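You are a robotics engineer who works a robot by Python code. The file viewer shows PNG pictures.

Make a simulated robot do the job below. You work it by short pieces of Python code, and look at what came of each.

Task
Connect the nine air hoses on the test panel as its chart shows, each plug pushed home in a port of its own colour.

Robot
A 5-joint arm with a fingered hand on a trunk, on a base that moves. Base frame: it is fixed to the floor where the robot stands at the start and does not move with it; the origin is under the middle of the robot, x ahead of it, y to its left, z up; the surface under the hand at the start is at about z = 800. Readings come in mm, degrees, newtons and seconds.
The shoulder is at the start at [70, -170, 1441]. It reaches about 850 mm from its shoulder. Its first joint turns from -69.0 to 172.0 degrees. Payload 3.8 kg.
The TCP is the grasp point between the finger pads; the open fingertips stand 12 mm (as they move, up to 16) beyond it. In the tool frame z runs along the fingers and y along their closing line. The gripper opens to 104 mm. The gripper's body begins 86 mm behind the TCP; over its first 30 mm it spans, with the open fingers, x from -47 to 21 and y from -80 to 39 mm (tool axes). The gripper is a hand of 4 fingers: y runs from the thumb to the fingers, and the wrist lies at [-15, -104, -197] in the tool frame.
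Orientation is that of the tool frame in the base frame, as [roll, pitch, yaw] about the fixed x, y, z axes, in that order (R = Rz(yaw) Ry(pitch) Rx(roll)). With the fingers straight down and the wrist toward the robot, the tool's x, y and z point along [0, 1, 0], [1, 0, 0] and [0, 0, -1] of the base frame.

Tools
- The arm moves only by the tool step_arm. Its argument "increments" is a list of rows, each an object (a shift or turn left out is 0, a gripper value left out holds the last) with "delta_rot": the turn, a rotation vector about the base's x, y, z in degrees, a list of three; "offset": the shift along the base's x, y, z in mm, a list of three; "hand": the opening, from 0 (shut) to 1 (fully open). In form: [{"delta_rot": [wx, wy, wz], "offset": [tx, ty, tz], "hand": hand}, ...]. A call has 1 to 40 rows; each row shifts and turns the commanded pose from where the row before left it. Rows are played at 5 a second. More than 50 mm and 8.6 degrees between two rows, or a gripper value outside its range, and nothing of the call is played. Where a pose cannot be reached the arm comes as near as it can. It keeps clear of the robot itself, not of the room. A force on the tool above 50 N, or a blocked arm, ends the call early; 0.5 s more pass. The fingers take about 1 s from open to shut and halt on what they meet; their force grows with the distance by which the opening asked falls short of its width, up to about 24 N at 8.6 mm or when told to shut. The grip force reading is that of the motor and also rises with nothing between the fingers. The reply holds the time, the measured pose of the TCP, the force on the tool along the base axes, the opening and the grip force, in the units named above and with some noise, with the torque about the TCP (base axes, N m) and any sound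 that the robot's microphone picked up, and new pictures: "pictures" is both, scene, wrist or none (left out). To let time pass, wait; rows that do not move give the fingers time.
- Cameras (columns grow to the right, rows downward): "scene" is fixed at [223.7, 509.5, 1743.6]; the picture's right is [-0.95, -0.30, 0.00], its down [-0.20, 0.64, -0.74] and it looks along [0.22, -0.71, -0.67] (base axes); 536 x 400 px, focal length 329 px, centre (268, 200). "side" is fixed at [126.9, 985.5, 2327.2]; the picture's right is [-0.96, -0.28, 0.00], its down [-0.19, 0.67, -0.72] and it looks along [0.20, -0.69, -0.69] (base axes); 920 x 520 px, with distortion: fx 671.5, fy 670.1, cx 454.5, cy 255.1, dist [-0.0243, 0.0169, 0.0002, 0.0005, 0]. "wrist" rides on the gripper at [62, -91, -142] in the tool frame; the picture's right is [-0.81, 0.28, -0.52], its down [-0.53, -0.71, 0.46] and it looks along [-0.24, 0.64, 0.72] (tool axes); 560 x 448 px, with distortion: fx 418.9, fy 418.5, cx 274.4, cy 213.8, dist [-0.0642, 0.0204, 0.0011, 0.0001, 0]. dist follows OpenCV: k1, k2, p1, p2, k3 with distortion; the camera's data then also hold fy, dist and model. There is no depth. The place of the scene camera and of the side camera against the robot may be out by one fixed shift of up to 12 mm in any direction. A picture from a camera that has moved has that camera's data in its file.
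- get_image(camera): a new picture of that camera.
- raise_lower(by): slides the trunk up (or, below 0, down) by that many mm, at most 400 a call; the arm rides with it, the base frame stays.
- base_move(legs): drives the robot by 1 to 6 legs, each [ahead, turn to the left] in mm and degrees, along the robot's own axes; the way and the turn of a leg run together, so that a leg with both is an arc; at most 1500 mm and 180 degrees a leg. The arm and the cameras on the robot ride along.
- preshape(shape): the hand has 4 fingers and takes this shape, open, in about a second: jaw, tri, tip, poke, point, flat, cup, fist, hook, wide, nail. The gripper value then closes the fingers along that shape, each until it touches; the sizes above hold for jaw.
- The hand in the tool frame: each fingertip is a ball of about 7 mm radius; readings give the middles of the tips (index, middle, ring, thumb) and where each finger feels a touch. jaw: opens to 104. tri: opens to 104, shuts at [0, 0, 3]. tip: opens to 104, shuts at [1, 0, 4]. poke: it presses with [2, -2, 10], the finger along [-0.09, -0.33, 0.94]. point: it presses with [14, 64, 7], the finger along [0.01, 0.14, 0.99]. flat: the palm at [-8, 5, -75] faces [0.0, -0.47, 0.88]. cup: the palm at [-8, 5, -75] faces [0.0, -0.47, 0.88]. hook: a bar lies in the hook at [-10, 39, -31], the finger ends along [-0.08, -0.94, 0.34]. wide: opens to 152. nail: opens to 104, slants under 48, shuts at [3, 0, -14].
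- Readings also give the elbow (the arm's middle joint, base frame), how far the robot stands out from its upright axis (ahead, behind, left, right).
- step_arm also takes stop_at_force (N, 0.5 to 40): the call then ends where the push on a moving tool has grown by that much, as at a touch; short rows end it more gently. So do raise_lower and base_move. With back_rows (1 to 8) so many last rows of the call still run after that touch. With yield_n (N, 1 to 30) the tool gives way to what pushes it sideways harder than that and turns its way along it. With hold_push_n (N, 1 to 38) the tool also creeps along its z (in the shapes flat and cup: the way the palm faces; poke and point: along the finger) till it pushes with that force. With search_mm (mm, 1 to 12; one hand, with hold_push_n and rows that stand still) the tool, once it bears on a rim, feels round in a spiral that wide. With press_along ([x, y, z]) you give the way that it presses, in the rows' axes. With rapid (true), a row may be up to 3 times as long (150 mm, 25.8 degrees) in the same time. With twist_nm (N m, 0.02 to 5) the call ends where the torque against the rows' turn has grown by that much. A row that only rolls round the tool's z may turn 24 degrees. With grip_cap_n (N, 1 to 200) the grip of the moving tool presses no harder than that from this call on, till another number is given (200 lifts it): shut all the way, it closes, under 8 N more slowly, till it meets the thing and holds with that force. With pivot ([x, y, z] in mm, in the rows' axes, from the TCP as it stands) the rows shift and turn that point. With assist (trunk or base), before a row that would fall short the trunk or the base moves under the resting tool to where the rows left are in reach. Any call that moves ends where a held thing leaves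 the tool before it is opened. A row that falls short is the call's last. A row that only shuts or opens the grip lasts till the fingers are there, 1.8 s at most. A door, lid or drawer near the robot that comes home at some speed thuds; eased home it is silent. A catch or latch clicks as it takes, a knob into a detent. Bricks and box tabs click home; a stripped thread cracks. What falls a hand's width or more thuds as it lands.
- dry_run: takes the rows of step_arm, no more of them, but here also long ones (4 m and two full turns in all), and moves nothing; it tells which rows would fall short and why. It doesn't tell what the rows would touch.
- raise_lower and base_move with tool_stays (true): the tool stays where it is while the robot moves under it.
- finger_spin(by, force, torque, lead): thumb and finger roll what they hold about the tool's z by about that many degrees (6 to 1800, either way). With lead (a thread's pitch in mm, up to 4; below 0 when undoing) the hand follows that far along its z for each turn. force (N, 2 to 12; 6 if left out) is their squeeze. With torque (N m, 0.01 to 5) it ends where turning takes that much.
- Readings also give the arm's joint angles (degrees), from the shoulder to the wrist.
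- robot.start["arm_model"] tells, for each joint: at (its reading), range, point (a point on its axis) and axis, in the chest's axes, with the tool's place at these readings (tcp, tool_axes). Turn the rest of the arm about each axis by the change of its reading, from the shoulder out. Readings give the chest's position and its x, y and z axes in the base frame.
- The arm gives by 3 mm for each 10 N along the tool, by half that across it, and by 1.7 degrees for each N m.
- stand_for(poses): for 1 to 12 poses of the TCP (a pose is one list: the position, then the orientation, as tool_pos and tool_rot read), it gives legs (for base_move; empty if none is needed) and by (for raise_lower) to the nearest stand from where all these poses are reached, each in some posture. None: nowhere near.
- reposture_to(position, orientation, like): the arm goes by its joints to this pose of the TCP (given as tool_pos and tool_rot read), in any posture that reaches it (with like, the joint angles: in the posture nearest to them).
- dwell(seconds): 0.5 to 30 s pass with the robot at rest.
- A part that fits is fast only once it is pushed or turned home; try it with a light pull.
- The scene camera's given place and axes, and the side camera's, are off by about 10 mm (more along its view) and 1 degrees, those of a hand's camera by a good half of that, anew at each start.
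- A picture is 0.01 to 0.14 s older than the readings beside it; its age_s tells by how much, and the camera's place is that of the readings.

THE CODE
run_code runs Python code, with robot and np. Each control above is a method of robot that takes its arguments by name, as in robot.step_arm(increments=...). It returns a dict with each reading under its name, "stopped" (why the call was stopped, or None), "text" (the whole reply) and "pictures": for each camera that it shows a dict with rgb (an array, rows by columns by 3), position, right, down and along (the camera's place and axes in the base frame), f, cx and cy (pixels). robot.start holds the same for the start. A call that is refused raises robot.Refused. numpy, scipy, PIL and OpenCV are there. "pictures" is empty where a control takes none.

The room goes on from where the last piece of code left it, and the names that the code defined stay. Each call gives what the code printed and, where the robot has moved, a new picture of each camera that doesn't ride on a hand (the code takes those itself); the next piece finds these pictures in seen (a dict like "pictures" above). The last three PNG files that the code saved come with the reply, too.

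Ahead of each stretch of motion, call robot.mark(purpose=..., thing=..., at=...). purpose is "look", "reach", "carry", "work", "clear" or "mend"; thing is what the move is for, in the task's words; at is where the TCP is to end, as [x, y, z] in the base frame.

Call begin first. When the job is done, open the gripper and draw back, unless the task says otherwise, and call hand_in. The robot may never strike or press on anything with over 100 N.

Request:
begin()

```text
The code runs in /workdir/runs/start0.
time_s: 0.0
tool_pos: [348.5, -488.0, 981.0]
tool_rot: [180.0, 0.0, 90.0]
ft_force: [0.6, 0.7, -0.2]
ft_torque: [0.02, 0.01, 0.01]
gripper_width: 103.4
grasp_force: 0.0
shape: jaw
fingertips: [[6.2, 58.2, 3.6], [-10.5, 58.3, 4.3], [-27.6, 58.4, 0.2], [-0.6, -59.0, 1.6]]
joint angles: [-53.0, 86.6, 0.0, 97.4, 0.0, -7.4, 86.6]
elbow: [68.2, -505.6, 1404.2]
trunk travel left (down, up): [-894.0, 46.0]
robot x, y, heading: [2.2, -3.1, 0.1]
stands out: [424.0, 272.0, 309.0, 575.0]
chest position: [0.6, 0.3, 1441.5]
chest axes: [[1.0, 0.0, 0.0], [0.0, 1.0, 0.0003], [0.0, -0.0003, 1.0]]
at 0 s; pictures: scene, side
```

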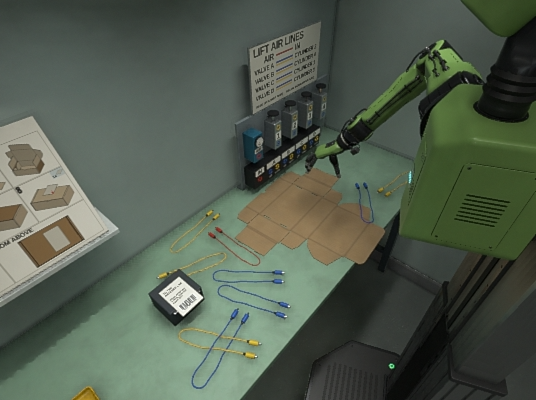

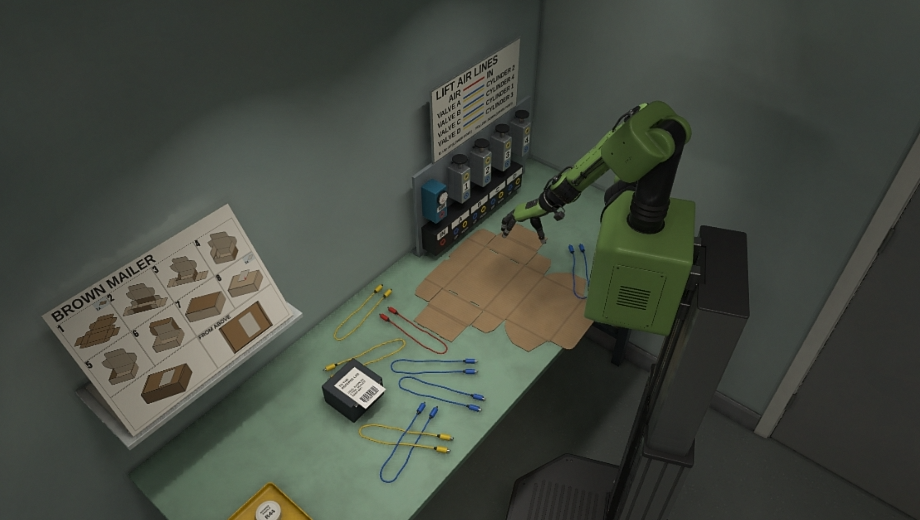

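```python
import numpy as np, cv2, json
from PIL import Image
np.set_printoptions(precision=3, suppress=True, linewidth=150)
s=robot.start
for k,v in s.items():
    if k not in('pictures','text'): print(k, v)
for k,p in s['pictures'].items():
    print(k,{a:b for a,b in p.items() if a!='rgb'})
w=robot.get_image(camera='wrist')
print(w.keys())
p=w['pictures']['wrist']
print({a:b for a,b in p.items() if a!='rgb'})
def save(rgb,name,scale=1,box=None):
    im=Image.fromarray(rgb)
    if box: im=im.crop(box)
    im=im.resize((int(im.width*scale),int(im.height*scale)),Image.LANCZOS)
    im.save(name)
save(p['rgb'],'w0.png',2)
save(s['pictures']['side']['rgb'],'side_panel.png',5,(390,30,610,270))
save(s['pictures']['scene']['rgb'],'scene_panel.png',5,(220,10,430,240))
```

```text
stopped None
time_s 0.0
tool_pos [348.5, -488.0, 981.0]
tool_rot [180.0, 0.0, 90.0]
ft_force [0.6, 0.7, -0.2]
ft_torque [0.02, 0.01, 0.01]
gripper_width 103.4
grasp_force 0.0
shape jaw
fingertips [[6.2, 58.2, 3.6], [-10.5, 58.3, 4.3], [-27.6, 58.4, 0.2], [-0.6, -59.0, 1.6]]
joint angles [-53.0, 86.6, 0.0, 97.4, 0.0, -7.4, 86.6]
elbow [68.2, -505.6, 1404.2]
trunk travel left (down, up) [-894.0, 46.0]
robot x, y, heading [2.2, -3.1, 0.1]
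stands out [424.0, 272.0, 309.0, 575.0]
chest position [0.6, 0.3, 1441.5]
chest axes [[1.0, 0.0, 0.0], [0.0, 1.0, 0.0003], [0.0, -0.0003, 1.0]]
arm_model {'at': [-53.0, 86.59, 0.0, 97.35, 0.0, -7.35, 86.59], 'range': [[-66.0, 170.0], [-23.0, 147.0], [0.0, 0.0], [2.0, 144.0], [0.0, 0.0], [-115.0, 115.0], [-172.0, 172.0]], 'point': [[70.0, -100.0, 0.1], [70.0, -169.1, 0.1], [65.1, -270.8, -3.5], [71.7, -508.1, -35.6], [127.3, -525.9, -111.1], [243.5, -501.3, -262.9], [276.6, -501.3, -306.8]], 'axis': [[0.0, -1.0, 0.0003], [-0.6019, 0.0002, 0.7986], [0.0, 0.0, 0.0], [0.7972, -0.0593, 0.6008], [0.0, 0.0, 0.0], [0.7972, -0.0593, 0.6008], [0.6019, -0.0003, -0.7986]], 'slides': [False, False, False, False, False, False, False], 'tcp': [348.0, -486.4, -460.2], 'tool_axes': [[0.0, 1.0, -0.0004], [1.0, 0.0, 0.0001], [0.0001, -0.0004, -1.0]]}
scene {'position': array([ 223.7,  509.5, 1743.6]), 'right': array([-0.954, -0.299,  0.   ]), 'down': array([-0.2  ,  0.638, -0.743]), 'along': array([ 0.222, -0.709, -0.669]), 'f': 329.2, 'cx': 268.0, 'cy': 200.0, 'age_s': 0.065}
wrist {'position': array([ 256.8, -423.9, 1122.8]), 'right': array([ 0.274, -0.811,  0.517]), 'down': array([-0.713, -0.532, -0.456]), 'along': array([ 0.645, -0.243, -0.724]), 'f': 418.9, 'cx': 274.4, 'cy': 213.8, 'fy': 418.5, 'dist': array([-0.064,  0.02 ,  0.001,  0.   ,  0.   ]), 'model': 'radial', 'age_s': 0.034}
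side {'position': array([ 126.9,  985.5, 2327.2]), 'right': array([-0.96, -0.28,  0.  ]), 'down': array([-0.194,  0.666, -0.72 ]), 'along': array([ 0.202, -0.692, -0.694]), 'f': 671.5, 'cx': 454.5, 'cy': 255.1, 'fy': 670.1, 'dist': array([-0.024,  0.017,  0.   ,  0.001,  0.   ]), 'model': 'radial', 'age_s': 0.087}
dict_keys(['stopped', 'text', 'taken', 'pictures'])
{'position': array([ 256.8, -423.9, 1122.8]), 'right': array([ 0.274, -0.811,  0.517]), 'down': array([-0.713, -0.532, -0.456]), 'along': array([ 0.645, -0.243, -0.724]), 'f': 418.9, 'cx': 274.4, 'cy': 213.8, 'fy': 418.5, 'dist': array([-0.064,  0.02 ,  0.001,  0.   ,  0.   ]), 'model': 'radial', 'age_s': 0.034}
at 0 s; pictures: w0.png, side_panel.png, scene_panel.png
```

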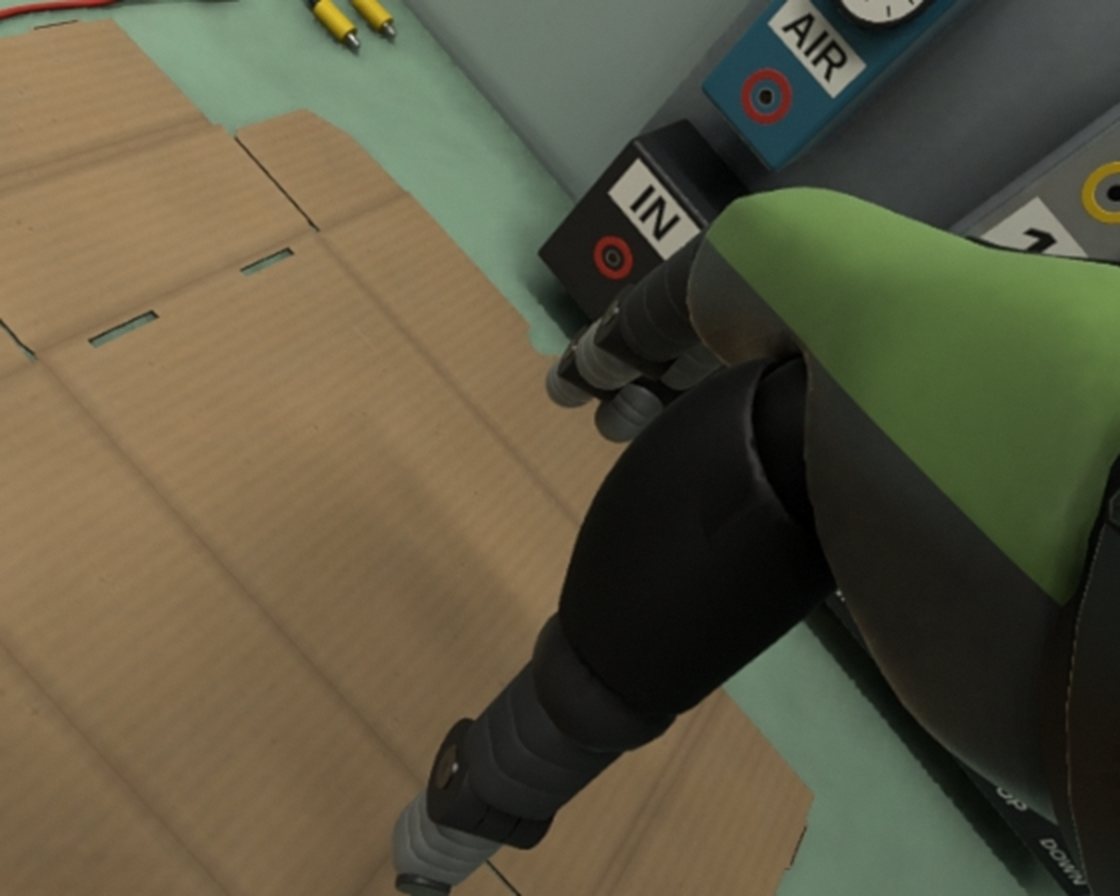

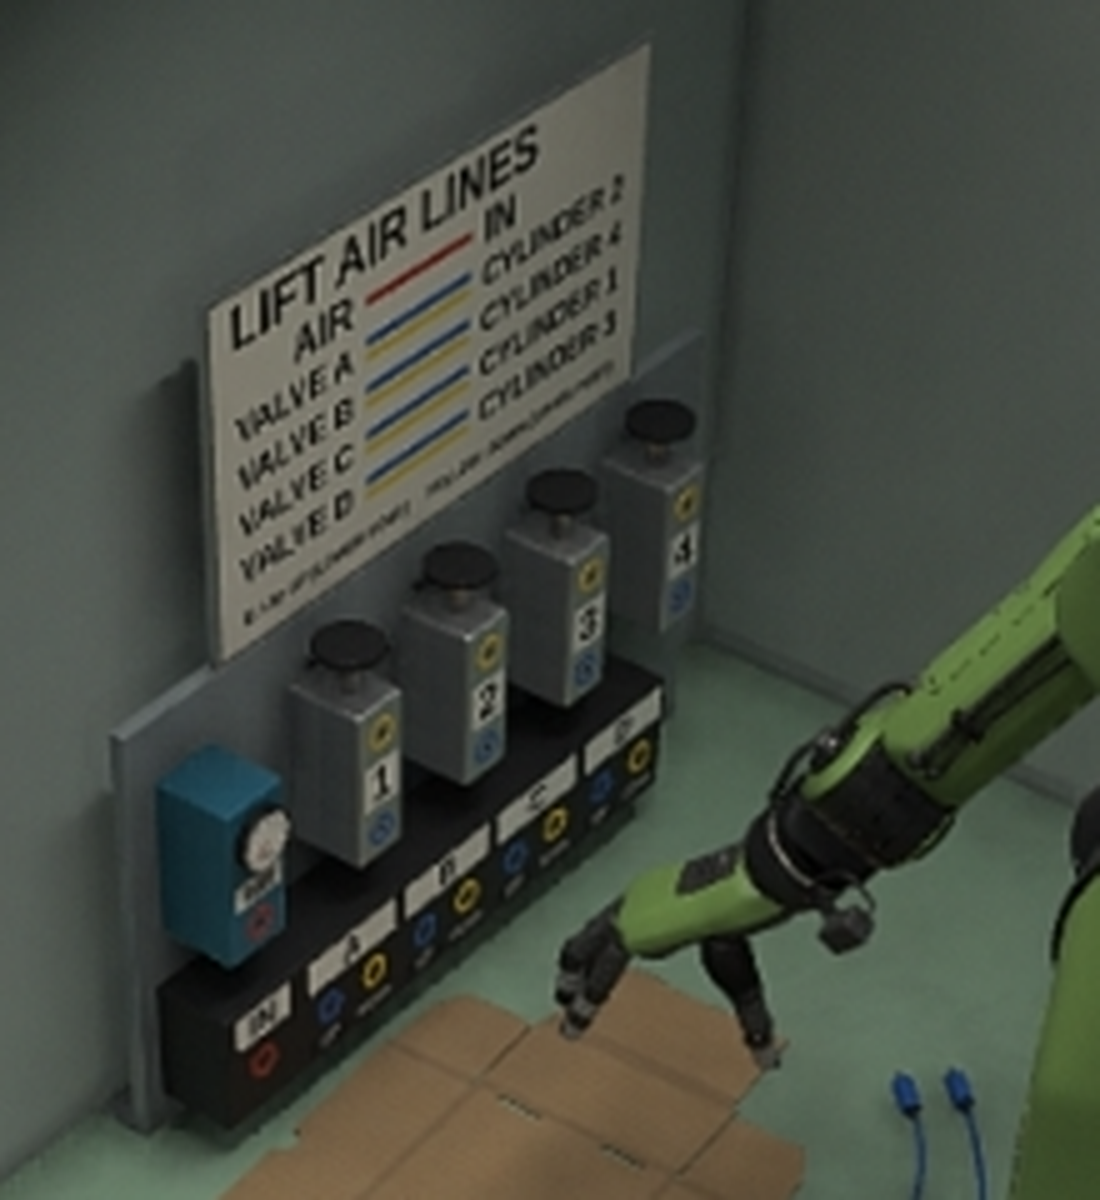

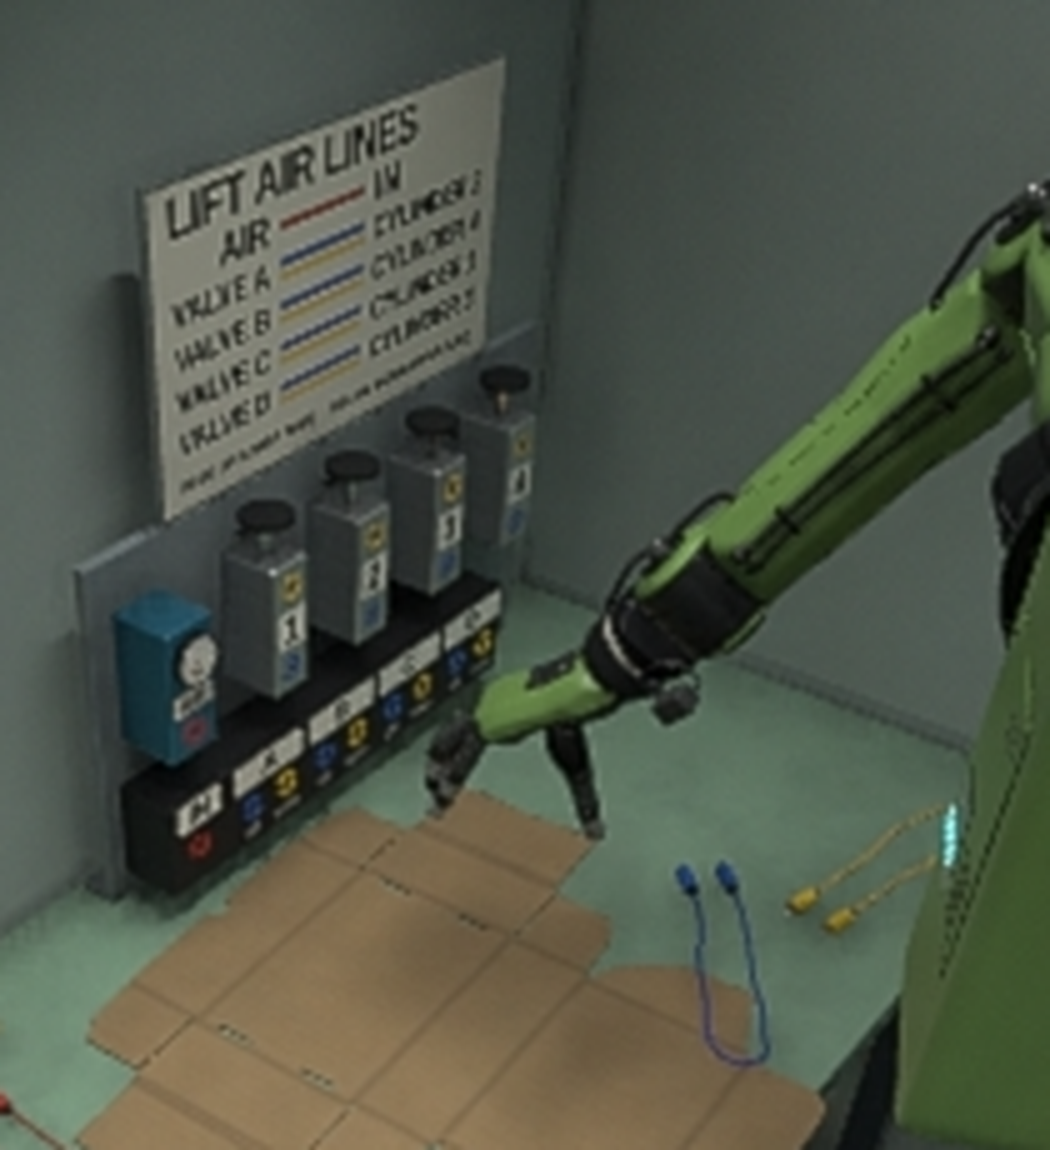

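```python
def grab(cam,n=6):
    ps=[robot.get_image(camera=cam)['pictures'][cam] for i in range(n)]
    p=dict(ps[-1]); p['rgb']=np.clip(np.mean([q['rgb'].astype(float) for q in ps],0)+.5,0,255).astype(np.uint8)
    return p
sc0=grab('scene',12); sd0=grab('side',12); wr0=grab('wrist',6)
from PIL import ImageDraw
def view(p,name,box=None,scale=4,grid=20,gamma=0.8,marks=None):
    rgb=p['rgb'] if isinstance(p,dict) else p
    rgb=(255*(rgb/255.)**gamma).astype(np.uint8)
    im=Image.fromarray(rgb)
    if box is None: box=(0,0,im.width,im.height)
    box=tuple(int(b) for b in box)
    im=im.crop(box); im=im.resize((int(im.width*scale),int(im.height*scale)),Image.BICUBIC)
    d=ImageDraw.Draw(im)
    if grid:
        for u in range((box[0]//grid+1)*grid,box[2],grid):
            x=(u-box[0]+.5)*scale; d.line([(x,0),(x,8)],fill=(255,255,0)); d.text((x+2,8),str(u),fill=(255,255,0))
            for v in range((box[1]//grid+1)*grid,box[3],grid):
                y=(v-box[1]+.5)*scale; d.point([(x,y),(x+1,y),(x-1,y),(x,y+1),(x,y-1)],fill=(255,0,255))
        for v in range((box[1]//grid+1)*grid,box[3],grid):
            y=(v-box[1]+.5)*scale; d.line([(0,y),(8,y)],fill=(255,255,0)); d.text((10,y-5),str(v),fill=(255,255,0))
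    if marks is not None:
        for m in marks:
            x=(m[0]-box[0]+.5)*scale; y=(m[1]-box[1]+.5)*scale
            d.line([(x-5,y),(x+5,y)],fill=(0,255,255)); d.line([(x,y-5),(x,y+5)],fill=(0,255,255))
            if len(m)>2: d.text((x+5,y+3),str(m[2]),fill=(0,255,255))
    im.save(name)
view(sd0,'a.png',(420,30,540,170),9,grid=0)
view(sd0,'b.png',(310,270,510,490),5.5)
view(sc0,'c.png',(145,195,305,395),6)
```

```text
at 0 s; pictures: a.png, b.png, c.png
```

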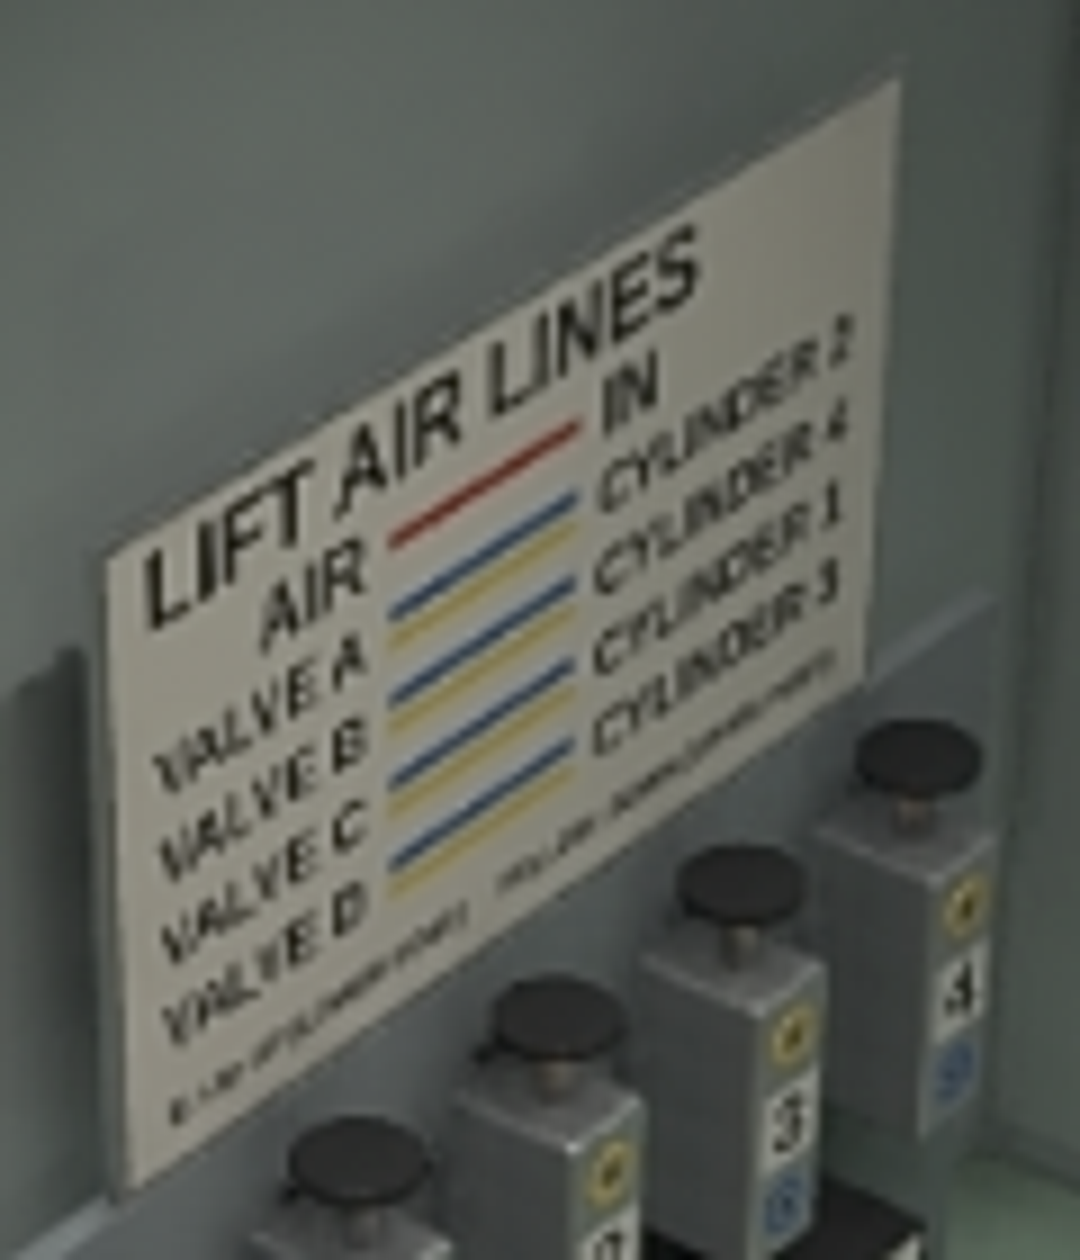

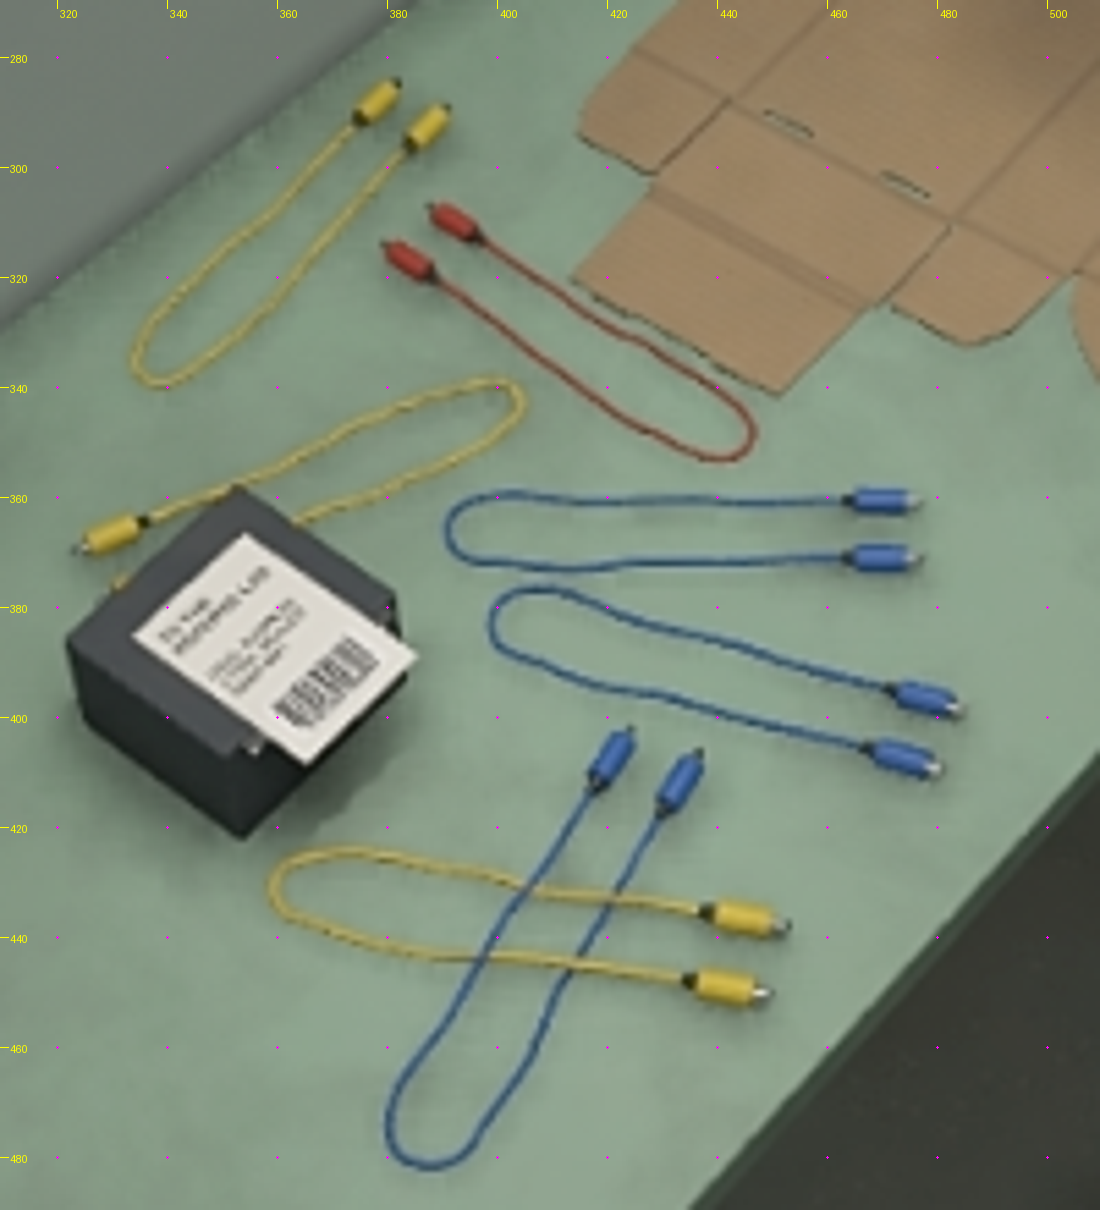

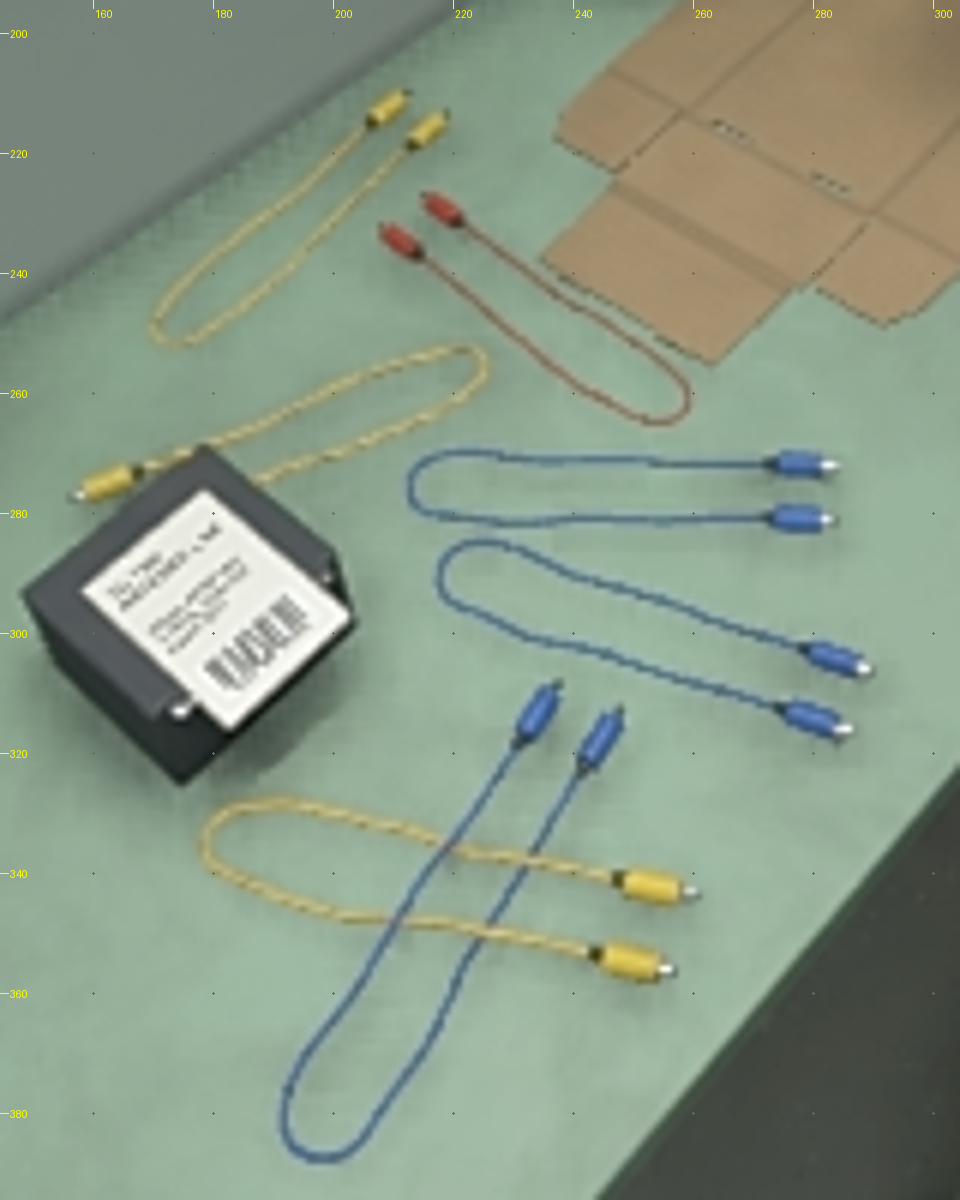

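```python
view(sd0,'a.png',(405,95,545,265),7.5,grid=10)
view(sc0,'b.png',(228,78,338,198),10,grid=10)
view(sc0,'c.png',(330,150,430,240),10,grid=10)
def camR(p):
    R=np.array([p['right'],p['down'],p['along']],float)
    U,_,Vt=np.linalg.svd(R); return U@Vt
def camK(p): return np.array([[p['f'],0,p['cx']],[0,p.get('fy',p['f']),p['cy']],[0,0,1.]])
def camD(p): return np.array(p['dist'],float) if 'dist' in p else np.zeros(5)
def ray(p,uv):
    uv=np.array(uv,float).reshape(-1,1,2)
    n=cv2.undistortPoints(uv,camK(p),camD(p)).reshape(-1,2)
    d=np.c_[n,np.ones(len(n))]@camR(p)
    d/=np.linalg.norm(d,axis=1)[:,None]
    return d if len(d)>1 else d[0]
def proj(p,X):
    X=np.array(X,float).reshape(-1,3)
    c=(X-p['position'])@camR(p).T
    uv,_=cv2.projectPoints(c,np.zeros(3),np.zeros(3),camK(p),camD(p))
    uv=uv.reshape(-1,2); return uv if len(uv)>1 else uv[0]
def onplane(p,uv,val,ax=2):
    d=np.atleast_2d(ray(p,uv)); t=(val-p['position'][ax])/d[:,ax]
    X=p['position']+d*t[:,None]; return X if len(X)>1 else X[0]
def tri(obs):
    A=np.zeros((3,3)); b=np.zeros(3)
    for p,uv in obs:
        d=ray(p,uv); M=np.eye(3)-np.outer(d,d); A+=M; b+=M@p['position']
    X=np.linalg.solve(A,b)
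    return X,[np.round(proj(p,X)-np.array(uv),1) for p,uv in obs]
def px(box,scale,x,y): return (box[0]+x/scale-.5, box[1]+y/scale-.5)
sdp=lambda x,y: px((310,270),5.5,x,y); scp=lambda x,y: px((145,195),6,x,y)
pts={'Y1a':((378,101),(387,106)),'Y1b':((428,126),(428,129)),'Ra':((455,221),(442,208)),'Rb':((409,260),(399,240)),'Y2a':((110,535),(107,484)),
'B1a':((881,500),(799,463)),'B1b':((881,558),(798,519)),'B2a':((923,699),(834,658)),'B2b':((900,758),(812,719)),'B3a':((612,758),(538,712)),'B3b':((680,782),(601,738)),'Y3a':((743,918),(652,886)),'Y3b':((725,987),(631,961))}
for k,(a,b) in pts.items():
    print(k,onplane(sd0,sdp(*a),808),onplane(sc0,scp(*b),808),tri([(sd0,sdp(*a)),(sc0,scp(*b))]))
print('IN',tri([(sd0,px((390,30),5,264,1060)),(sc0,px((220,10),5,200,845)),(wr0,px((0,0),2,613,257))]))
print('AIR',tri([(sd0,px((390,30),5,261,920)),(sc0,px((220,10),5,195,732)),(wr0,px((0,0),2,766,97))]))
print('Y1a',tri([(sd0,sdp(378,101)),(sc0,scp(387,106)),(wr0,px((0,0),2,372,12))]))
```

```text
Y1a [ 755.012 -321.998  808.   ] [ 742.054 -339.345  808.   ] (array([ 793.619, -413.564,  714.1  ]), [array([ 1.2, -2.3]), array([-1. ,  1.7])])
Y1b [ 721.16  -311.795  808.   ] [ 706.323 -327.302  808.   ] (array([ 767.66 , -423.932,  688.487]), [array([ 1.1, -2.1]), array([-0.9,  1.5])])
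Ra [ 682.198 -249.212  808.   ] [ 668.004 -263.647  808.   ] (array([ 737.1  , -377.737,  659.952]), [array([ 0.6, -1.8]), array([-0.5,  1.4])])
Rb [ 696.448 -215.722  808.   ] [ 682.801 -230.074  808.   ] (array([ 751.763, -336.773,  663.962]), [array([ 0.4, -1.7]), array([-0.3,  1.3])])
Y2a [777.153  -0.705 808.   ] [762.329 -11.832 808.   ] (array([823.224, -70.602, 701.373]), [array([-0. , -0.2]), array([0. , 0.2])])
B1a [ 408.355 -131.581  808.   ] [ 393.401 -142.423  808.   ] (array([ 450.895, -332.355,  535.157]), [array([2.3, 0.5]), array([-1.8, -0.4])])
B1b [398.763 -96.586 808.   ] [ 383.504 -106.254  808.   ] (array([ 417.038, -202.911,  659.859]), [array([2.7, 0.4]), array([-2.1, -0.4])])
B2a [356.88  -21.107 808.   ] [341.696 -29.792 808.   ] (array([354.887, -50.443, 767.68 ]), [array([ 3.1, -0.1]), array([-2.6,  0. ])])
B2b [358.854  14.51  808.   ] [343.264   6.815 808.   ] (array([356.062, -10.322, 772.328]), [array([3.1, 0.1]), array([-2.7, -0.2])])
B3a [491.645  53.298 808.   ] [478.273  45.078 808.   ] (array([512.731, -10.829, 699.669]), [array([1.4, 1.1]), array([-1.1, -0.9])])
B3b [456.24   56.937 808.   ] [442.493  48.803 808.   ] (array([471.485,  -1.16 , 709.9  ]), [array([1.9, 1.1]), array([-1.5, -0.9])])
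Y3a [406.053 118.806 808.   ] [392.734 112.627 808.   ] (array([408.133,  91.937, 760.022]), [array([2.4, 0.8]), array([-2.1, -0.8])])
Y3b [403.613 155.225 808.   ] [390.389 148.823 808.   ] (array([404.946, 131.556, 763.888]), [array([2.4, 0.8]), array([-2.1, -0.8])])
IN (array([ 590.107, -505.994,  885.578]), [array([ 3.6, -0.4]), array([-2.5,  1.4]), array([ 4.6, -1.9])])
AIR (array([ 593.105, -509.394,  994.698]), [array([3.3, 0.5]), array([-2.5,  1.8]), array([10.8, -3.2])])
Y1a (array([ 743.68 , -322.419,  815.226]), [array([ 3.3, -0.9]), array([-2.4,  1.4]), array([ 2.5, -0.6])])
at 0 s; pictures: a.png, b.png, c.png
```

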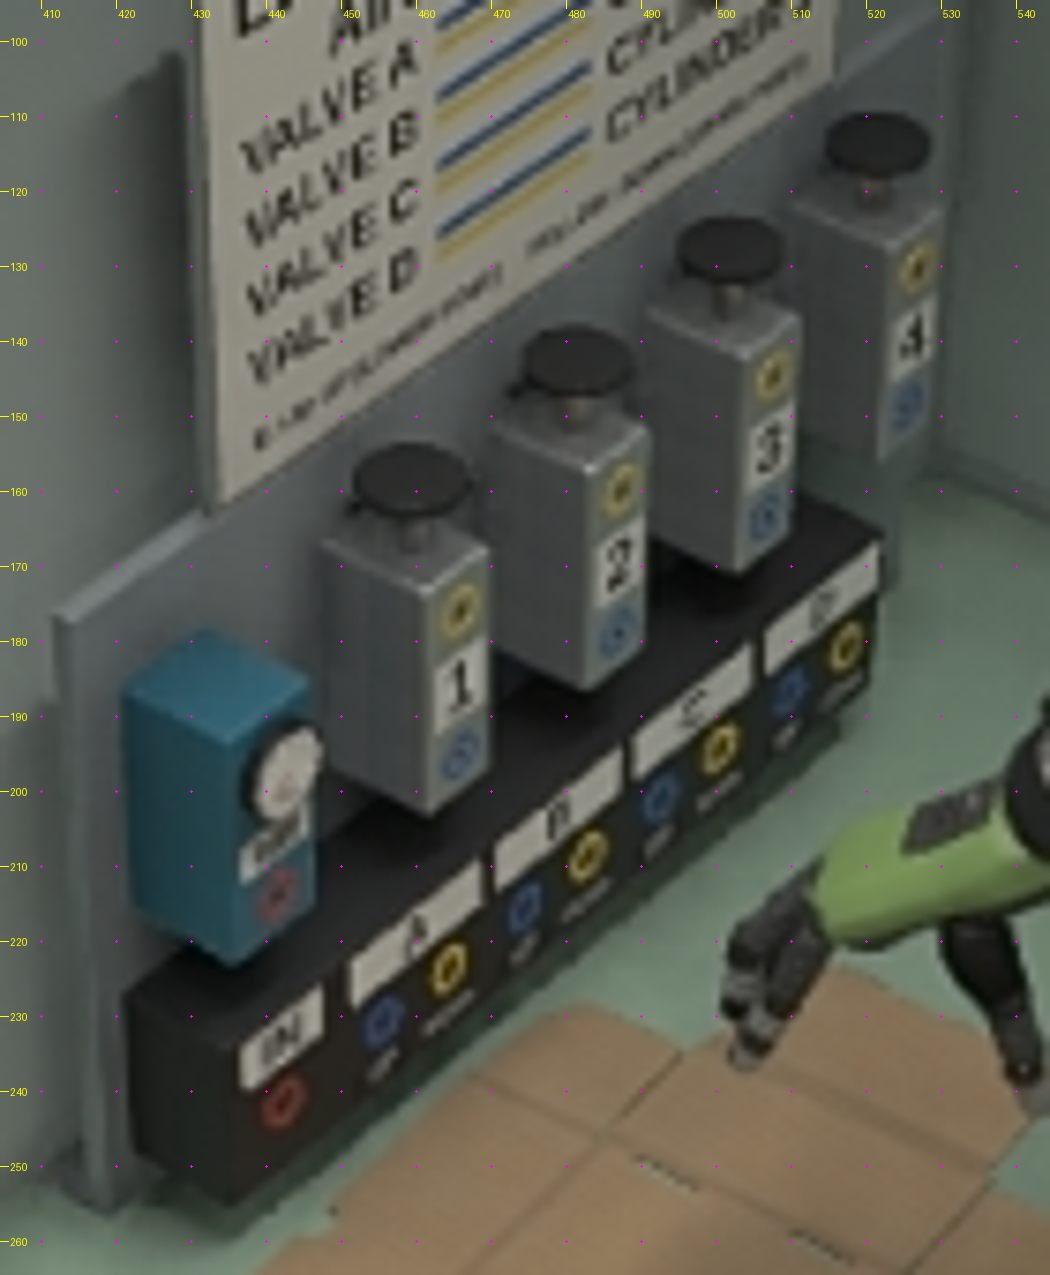

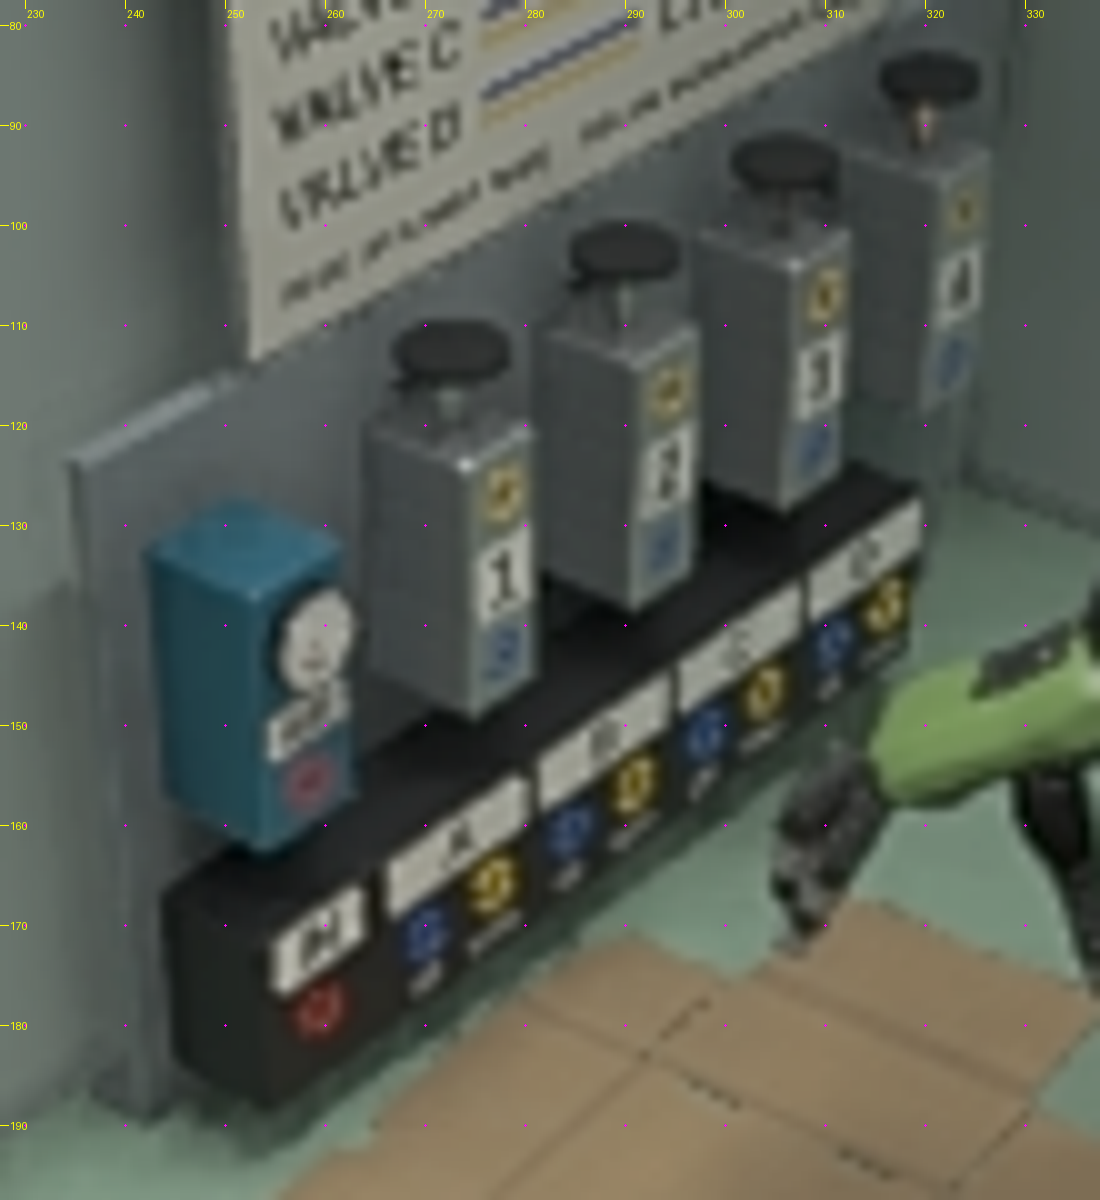

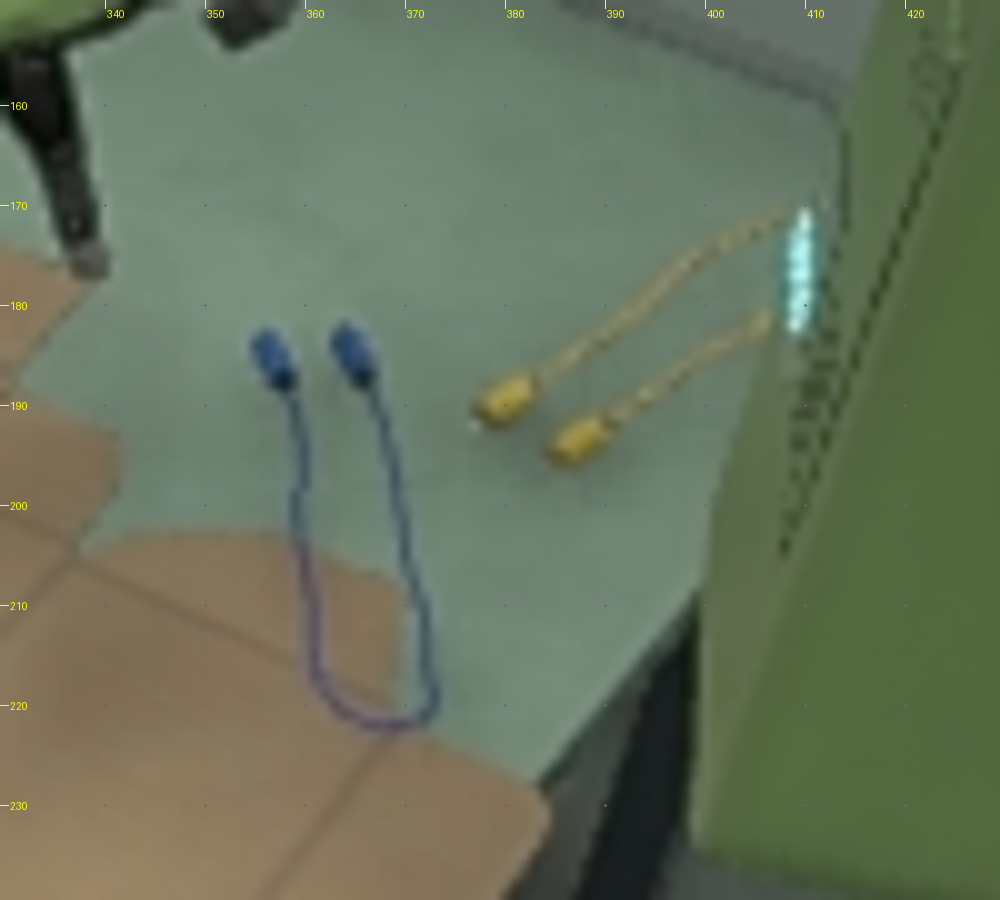

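```python
S=lambda x,y: px((405,95),7.5,x,y); C=lambda x,y: px((228,78),10,x,y)
portpx={'IN':(S(283,1098),C(319,1008)),'AIR':(S(277,893),C(310,780)),
'Ab':(S(382,1022),C(427,935)),'Ay':(S(449,968),C(492,883)),'Bb':(S(524,908),C(571,828)),'By':(S(588,856),C(633,782)),
'Cb':(S(659,797),C(706,733)),'Cy':(S(719,747),C(763,692)),'Db':(S(789,692),C(833,645)),'Dy':(S(845,645),C(885,604)),
'1b':(S(460,755),C(502,655)),'1y':(S(460,612),C(502,490)),'2b':(S(617,634),C(664,547)),'2y':(S(620,492),C(668,393)),
'3b':(S(766,517),C(815,451)),'3y':(S(772,374),C(822,296)),'4b':(S(907,407),C(952,365)),'4y':(S(917,268),C(965,208))}
for k,(a,b) in portpx.items():
    zz=885 if k[0] in 'ABCDI' and k!='AIR' else None
    print(k,tri([(sd0,a),(sc0,b)])[0], onplane(sd0,a,880) if zz else '', onplane(sc0,b,880) if zz else '')
print('front edge',onplane(sd0,[sdp(690,1205),sdp(1095,755)],800), onplane(sc0,[scp(600,1195),scp(955,765),px((330,150),10,540,780),px((330,150),10,690,600)],800))
print('wall',onplane(sd0,[sdp(5,335),sdp(400,10)],800), onplane(sc0,[scp(5,325),scp(480,5)],800))
print('corner',onplane(sd0,[S(945,465)],800), onplane(sc0,[C(965,480),px((330,150),10,830,110)],800))
C2=lambda x,y: px((330,150),10,x,y)
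print('B4',onplane(sc0,[C2(269,355),C2(352,350),C2(390,725)],808))
print('Y4',onplane(sc0,[C2(505,400),C2(578,440),C2(780,210)],808))
print('printer top',tri([(sd0,sdp(237,485)),(sc0,scp(205,445))]),tri([(sd0,sdp(68,640)),(sc0,scp(22,592))]),'bottom',onplane(sd0,sdp(242,838),800),onplane(sc0,scp(182,785),800))
view(sd0,'a.png',None,1.6,grid=50)
```

```text
IN [ 592.753 -511.258  885.523] [ 603.483 -509.347  880.   ] [ 586.367 -525.871  880.   ]
AIR [ 589.33  -497.048 1010.876]  
Ab [ 550.973 -523.255  926.582] [ 576.708 -567.521  880.   ] [ 557.829 -588.432  880.   ]
Ay [ 526.605 -536.196  950.346] [ 558.546 -609.618  880.   ] [ 541.577 -633.54   880.   ]
Bb [ 500.71  -559.623  968.584] [ 537.623 -657.641  880.   ] [ 519.243 -684.626  880.   ]
By [ 482.265 -590.494  975.39 ] [ 519.465 -700.181  880.   ] [ 501.607 -728.503  880.   ]
Cb [ 461.971 -632.215  977.924] [ 499.045 -749.463  880.   ] [ 478.978 -778.016  880.   ]
Cy [ 446.371 -673.742  975.944] [ 481.382 -792.256  880.   ] [ 461.205 -820.396  880.   ]
Db [ 424.347 -710.048  982.399] [ 459.697 -841.004  880.   ] [ 437.911 -871.45   880.   ]
Dy [ 408.058 -743.768  986.261] [ 442.438 -883.167  880.   ] [ 421.118 -916.315  880.   ]
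1b [ 531.273 -563.19  1041.412]  
1y [ 531.862 -561.01  1115.427]  
2b [ 483.086 -629.017 1063.112]  
2y [ 489.209 -649.098 1119.528]  
3b [ 440.493 -714.758 1069.29 ]  
3y [ 446.131 -733.806 1128.162]  
4b [ 400.075 -808.546 1069.105]  
4y [ 402.014 -810.135 1139.116]  
front edge [[388.564 257.07  800.   ]
 [270.055 -18.593 800.   ]] [[ 370.989  243.206  800.   ]
 [ 268.403    5.029  800.   ]
 [  56.942 -472.288  800.   ]
 [   2.668 -596.388  800.   ]]
wall [[ 888.309 -111.649  800.   ]
 [ 772.121 -400.704  800.   ]] [[ 887.862 -100.221  800.   ]
 [ 726.939 -462.961  800.   ]]
corner [  442.998 -1149.82    800.   ] [[  421.977 -1194.456   800.   ]
 [  -57.059  -982.661   800.   ]]
B4 [[ 187.129 -696.138  808.   ]
 [ 152.015 -710.841  808.   ]
 [ 116.448 -476.927  808.   ]]
Y4 [[  84.571 -695.59   808.   ]
 [  52.763 -677.351  808.   ]
 [ -31.182 -877.402  808.   ]]
printer top (array([743.382, -75.508, 768.548]), [array([-0. , -0.1]), array([0. , 0.1])]) (array([774.814,  58.722, 798.953]), [array([0., 0.]), array([-0., -0.])]) bottom [648.131 140.046 800.   ] [636.174 131.436 800.   ]
at 0 s; pictures: a.png
```

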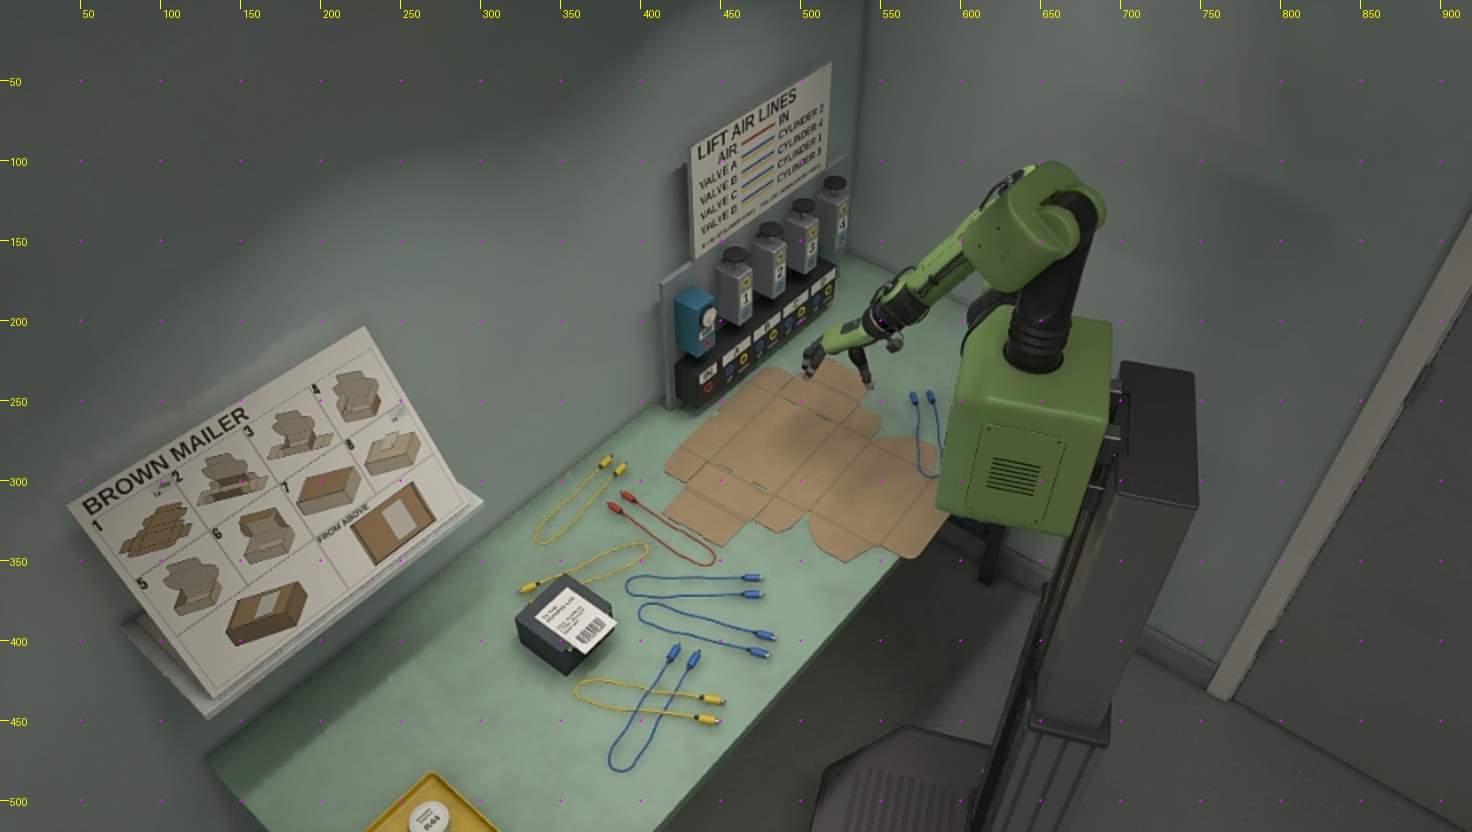

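```python
from scipy.spatial.transform import Rotation as Rot
from scipy.optimize import least_squares
AM=robot.start['arm_model']; JI=[0,1,3,5,6]
Q0=np.array(AM['at'])[JI]; QR=np.array(AM['range'])[JI]; JP=np.array(AM['point'])[JI]; JA=np.array(AM['axis'])[JI]; JA=JA/np.linalg.norm(JA,axis=1)[:,None]
T0=np.array(AM['tcp']); R0=np.array(AM['tool_axes']).T; U_,_,V_=np.linalg.svd(R0); R0=U_@V_
def rod(a,t):
    K=np.array([[0,-a[2],a[1]],[a[2],0,-a[0]],[-a[1],a[0],0]]); return np.eye(3)+np.sin(t)*K+(1-np.cos(t))*K@K
def Rz(d): return rod([0,0,1],np.radians(d))
def fk(q,base,full=False):
    # base=(x,y,heading,chest z)
    R=Rz(base[2]); t=np.array([base[0],base[1],base[3]],float); P=[];A=[]
    for i in range(5):
        P.append(R@JP[i]+t); A.append(R@JA[i])
        Ri=rod(JA[i],np.radians(q[i]-Q0[i])); t=t+R@(JP[i]-Ri@JP[i]); R=R@Ri
    if full: return R@T0+t,R@R0,np.array(P),np.array(A)
    return R@T0+t,R@R0
def rpy2R(r): return Rot.from_euler('xyz',r,degrees=True).as_matrix()
def R2rpy(R): return Rot.from_matrix(R).as_euler('xyz',degrees=True)
print(fk(Q0,(0.6,0.3,0,1441.5),True))
print(fk([0,0,0,0,0],(0,0,0,0),True))
TH=-23.5; Ub=Rz(TH)[:,0]; Vb=Rz(TH)[:,1]; Zb=np.array([0,0,1.])
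def toB(X): return np.array(X)@Rz(TH)
def frB(X): return np.array(X)@Rz(TH).T
hs={'Y1':[(358,122),(270,215),(200,272),(155,320),(135,360),(160,383),(200,365),(270,305),(330,232),(408,148)],
'R':[(480,238),(600,325),(640,342),(730,400),(755,435),(720,460),(680,450),(600,405),(437,278)],
'B1':[(845,500),(600,500),(510,494),(460,505),(447,530),(470,560),(560,570),(640,562),(845,558)],
'B2':[(888,690),(730,645),(640,622),(550,590),(505,598),(492,630),(510,652),(600,688),(660,697),(865,748)],
'B3':[(595,790),(500,920),(450,1010),(400,1080),(390,1130),(405,1160),(435,1167),(470,1150),(530,1060),(555,990),(660,815)],
'Y3':[(703,912),(550,895),(490,875),(350,850),(290,860),(272,885),(290,915),(400,952),(550,960),(685,980)],
'Y2':[(148,520),(280,468),(380,415),(470,385),(505,385),(523,405),(480,445),(380,495),(300,522),(175,568)]}
for k,v in hs.items():
    X=onplane(sd0,[sdp(*a) for a in v],803); print(k,np.linalg.norm(np.diff(X,axis=0),axis=1).sum(), toB(X[0]),toB(X[-1]))
X=onplane(sc0,[C2(*a) for a in [(288,390),(303,450),(298,510),(312,600),(320,680),(345,715),(395,727),(433,710),(425,610),(395,470),(368,385)]],803); print('B4',np.linalg.norm(np.diff(X,axis=0),axis=1).sum(),toB(X[0]),toB(X[-1]))
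for k,(a,b) in portpx.items():
    out=[]
    for p,uv in((sd0,a),(sc0,b)):
        d=ray(p,uv); t=(743-p['position']@Ub)/(d@Ub); out.append(toB(p['position']+t*d))
    print(k,*out)
```

```text
(array([ 348.6, -486.1,  981.3]), array([[ 0.,  1.,  0.],
       [ 1.,  0., -0.],
       [-0.,  0., -1.]]), array([[  70.6,  -99.7, 1441.6],
       [  70.6, -168.8, 1441.6],
       [  72.3, -507.8, 1405.9],
       [ 244.1, -501. , 1178.6],
       [ 277.2, -501. , 1134.7]]), array([[ 0.   , -1.   ,  0.   ],
       [-0.602,  0.   ,  0.799],
       [ 0.797, -0.059,  0.601],
       [ 0.797, -0.059,  0.601],
       [ 0.602, -0.   , -0.799]]))
(array([  34.74 , -154.425, -843.398]), array([[-0.   ,  0.799, -0.602],
       [ 1.   , -0.   , -0.   ],
       [-0.   , -0.602, -0.799]]), array([[  70.   , -100.   ,    0.1  ],
       [  70.017, -169.1  ,    0.108],
       [  99.647, -169.209, -339.48 ],
       [  70.034, -169.29 , -622.941],
       [  70.051, -169.319, -677.921]]), array([[ 0., -1.,  0.],
       [-1., -0., -0.],
       [ 0., -1.,  0.],
       [ 0., -1.,  0.],
       [-0., -0., -1.]]))
Y1 432.95601892327767 [821.638  21.52  803.   ] [786.093  17.808 803.   ]
R 429.9780854570259 [709.234  40.726 803.   ] [707.396  76.553 803.   ]
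B1 427.4172582290973 [443.432  50.945 803.   ] [420.412  79.144 803.   ]
B2 421.6556657642867 [354.126 127.067 803.   ] [341.805 160.163 803.   ]
B3 434.17246192919214 [426.228 261.174 803.   ] [393.204 251.661 803.   ]
Y3 422.4773313738915 [343.341 278.131 803.   ] [326.598 310.178 803.   ]
Y2 419.83241024638124 [708.335 288.241 803.   ] [675.843 300.107 803.   ]
B4 447.2234817309723 [ 432.867 -553.596  803.   ] [ 407.689 -579.986  803.   ]
IN [ 743.    -210.997  898.956] [ 743.    -243.664  885.126]
AIR [ 743.    -209.482 1012.48 ] [ 743.    -241.37  1001.328]
Ab [ 743.    -275.8    897.077] [ 743.    -313.438  883.713]
Ay [ 743.    -320.946  897.257] [ 743.    -357.294  887.26 ]
Bb [ 743.    -372.754  897.203] [ 743.    -412.724  887.133]
By [ 743.    -418.043  897.634] [ 743.    -457.808  888.646]
Cb [ 743.    -469.453  898.915] [ 743.    -513.135  887.492]
Cy [ 743.    -513.905  900.11 ] [ 743.    -557.794  888.178]
Db [ 743.    -567.176  899.491] [ 743.    -614.943  887.029]
Dy [ 743.    -610.619  900.85 ] [ 743.    -658.346  889.874]
1b [ 743.    -326.337 1011.391] [ 743.    -360.628 1002.323]
1y [ 743.    -324.941 1086.458] [ 743.    -358.219 1080.376]
2b [ 743.    -432.723 1011.864] [ 743.    -470.989 1004.545]
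2y [ 743.    -430.676 1087.297] [ 743.    -467.278 1079.465]
3b [ 743.    -539.282 1013.589] [ 743.    -583.354 1004.301]
3y [ 743.    -536.701 1090.326] [ 743.    -577.517 1082.026]
4b [ 743.    -645.649 1014.909] [ 743.    -694.373 1003.446]
4y [ 743.    -643.853 1089.752] [ 743.    -689.078 1083.542]
at 0 s; pictures: none, as the robot has not moved
```

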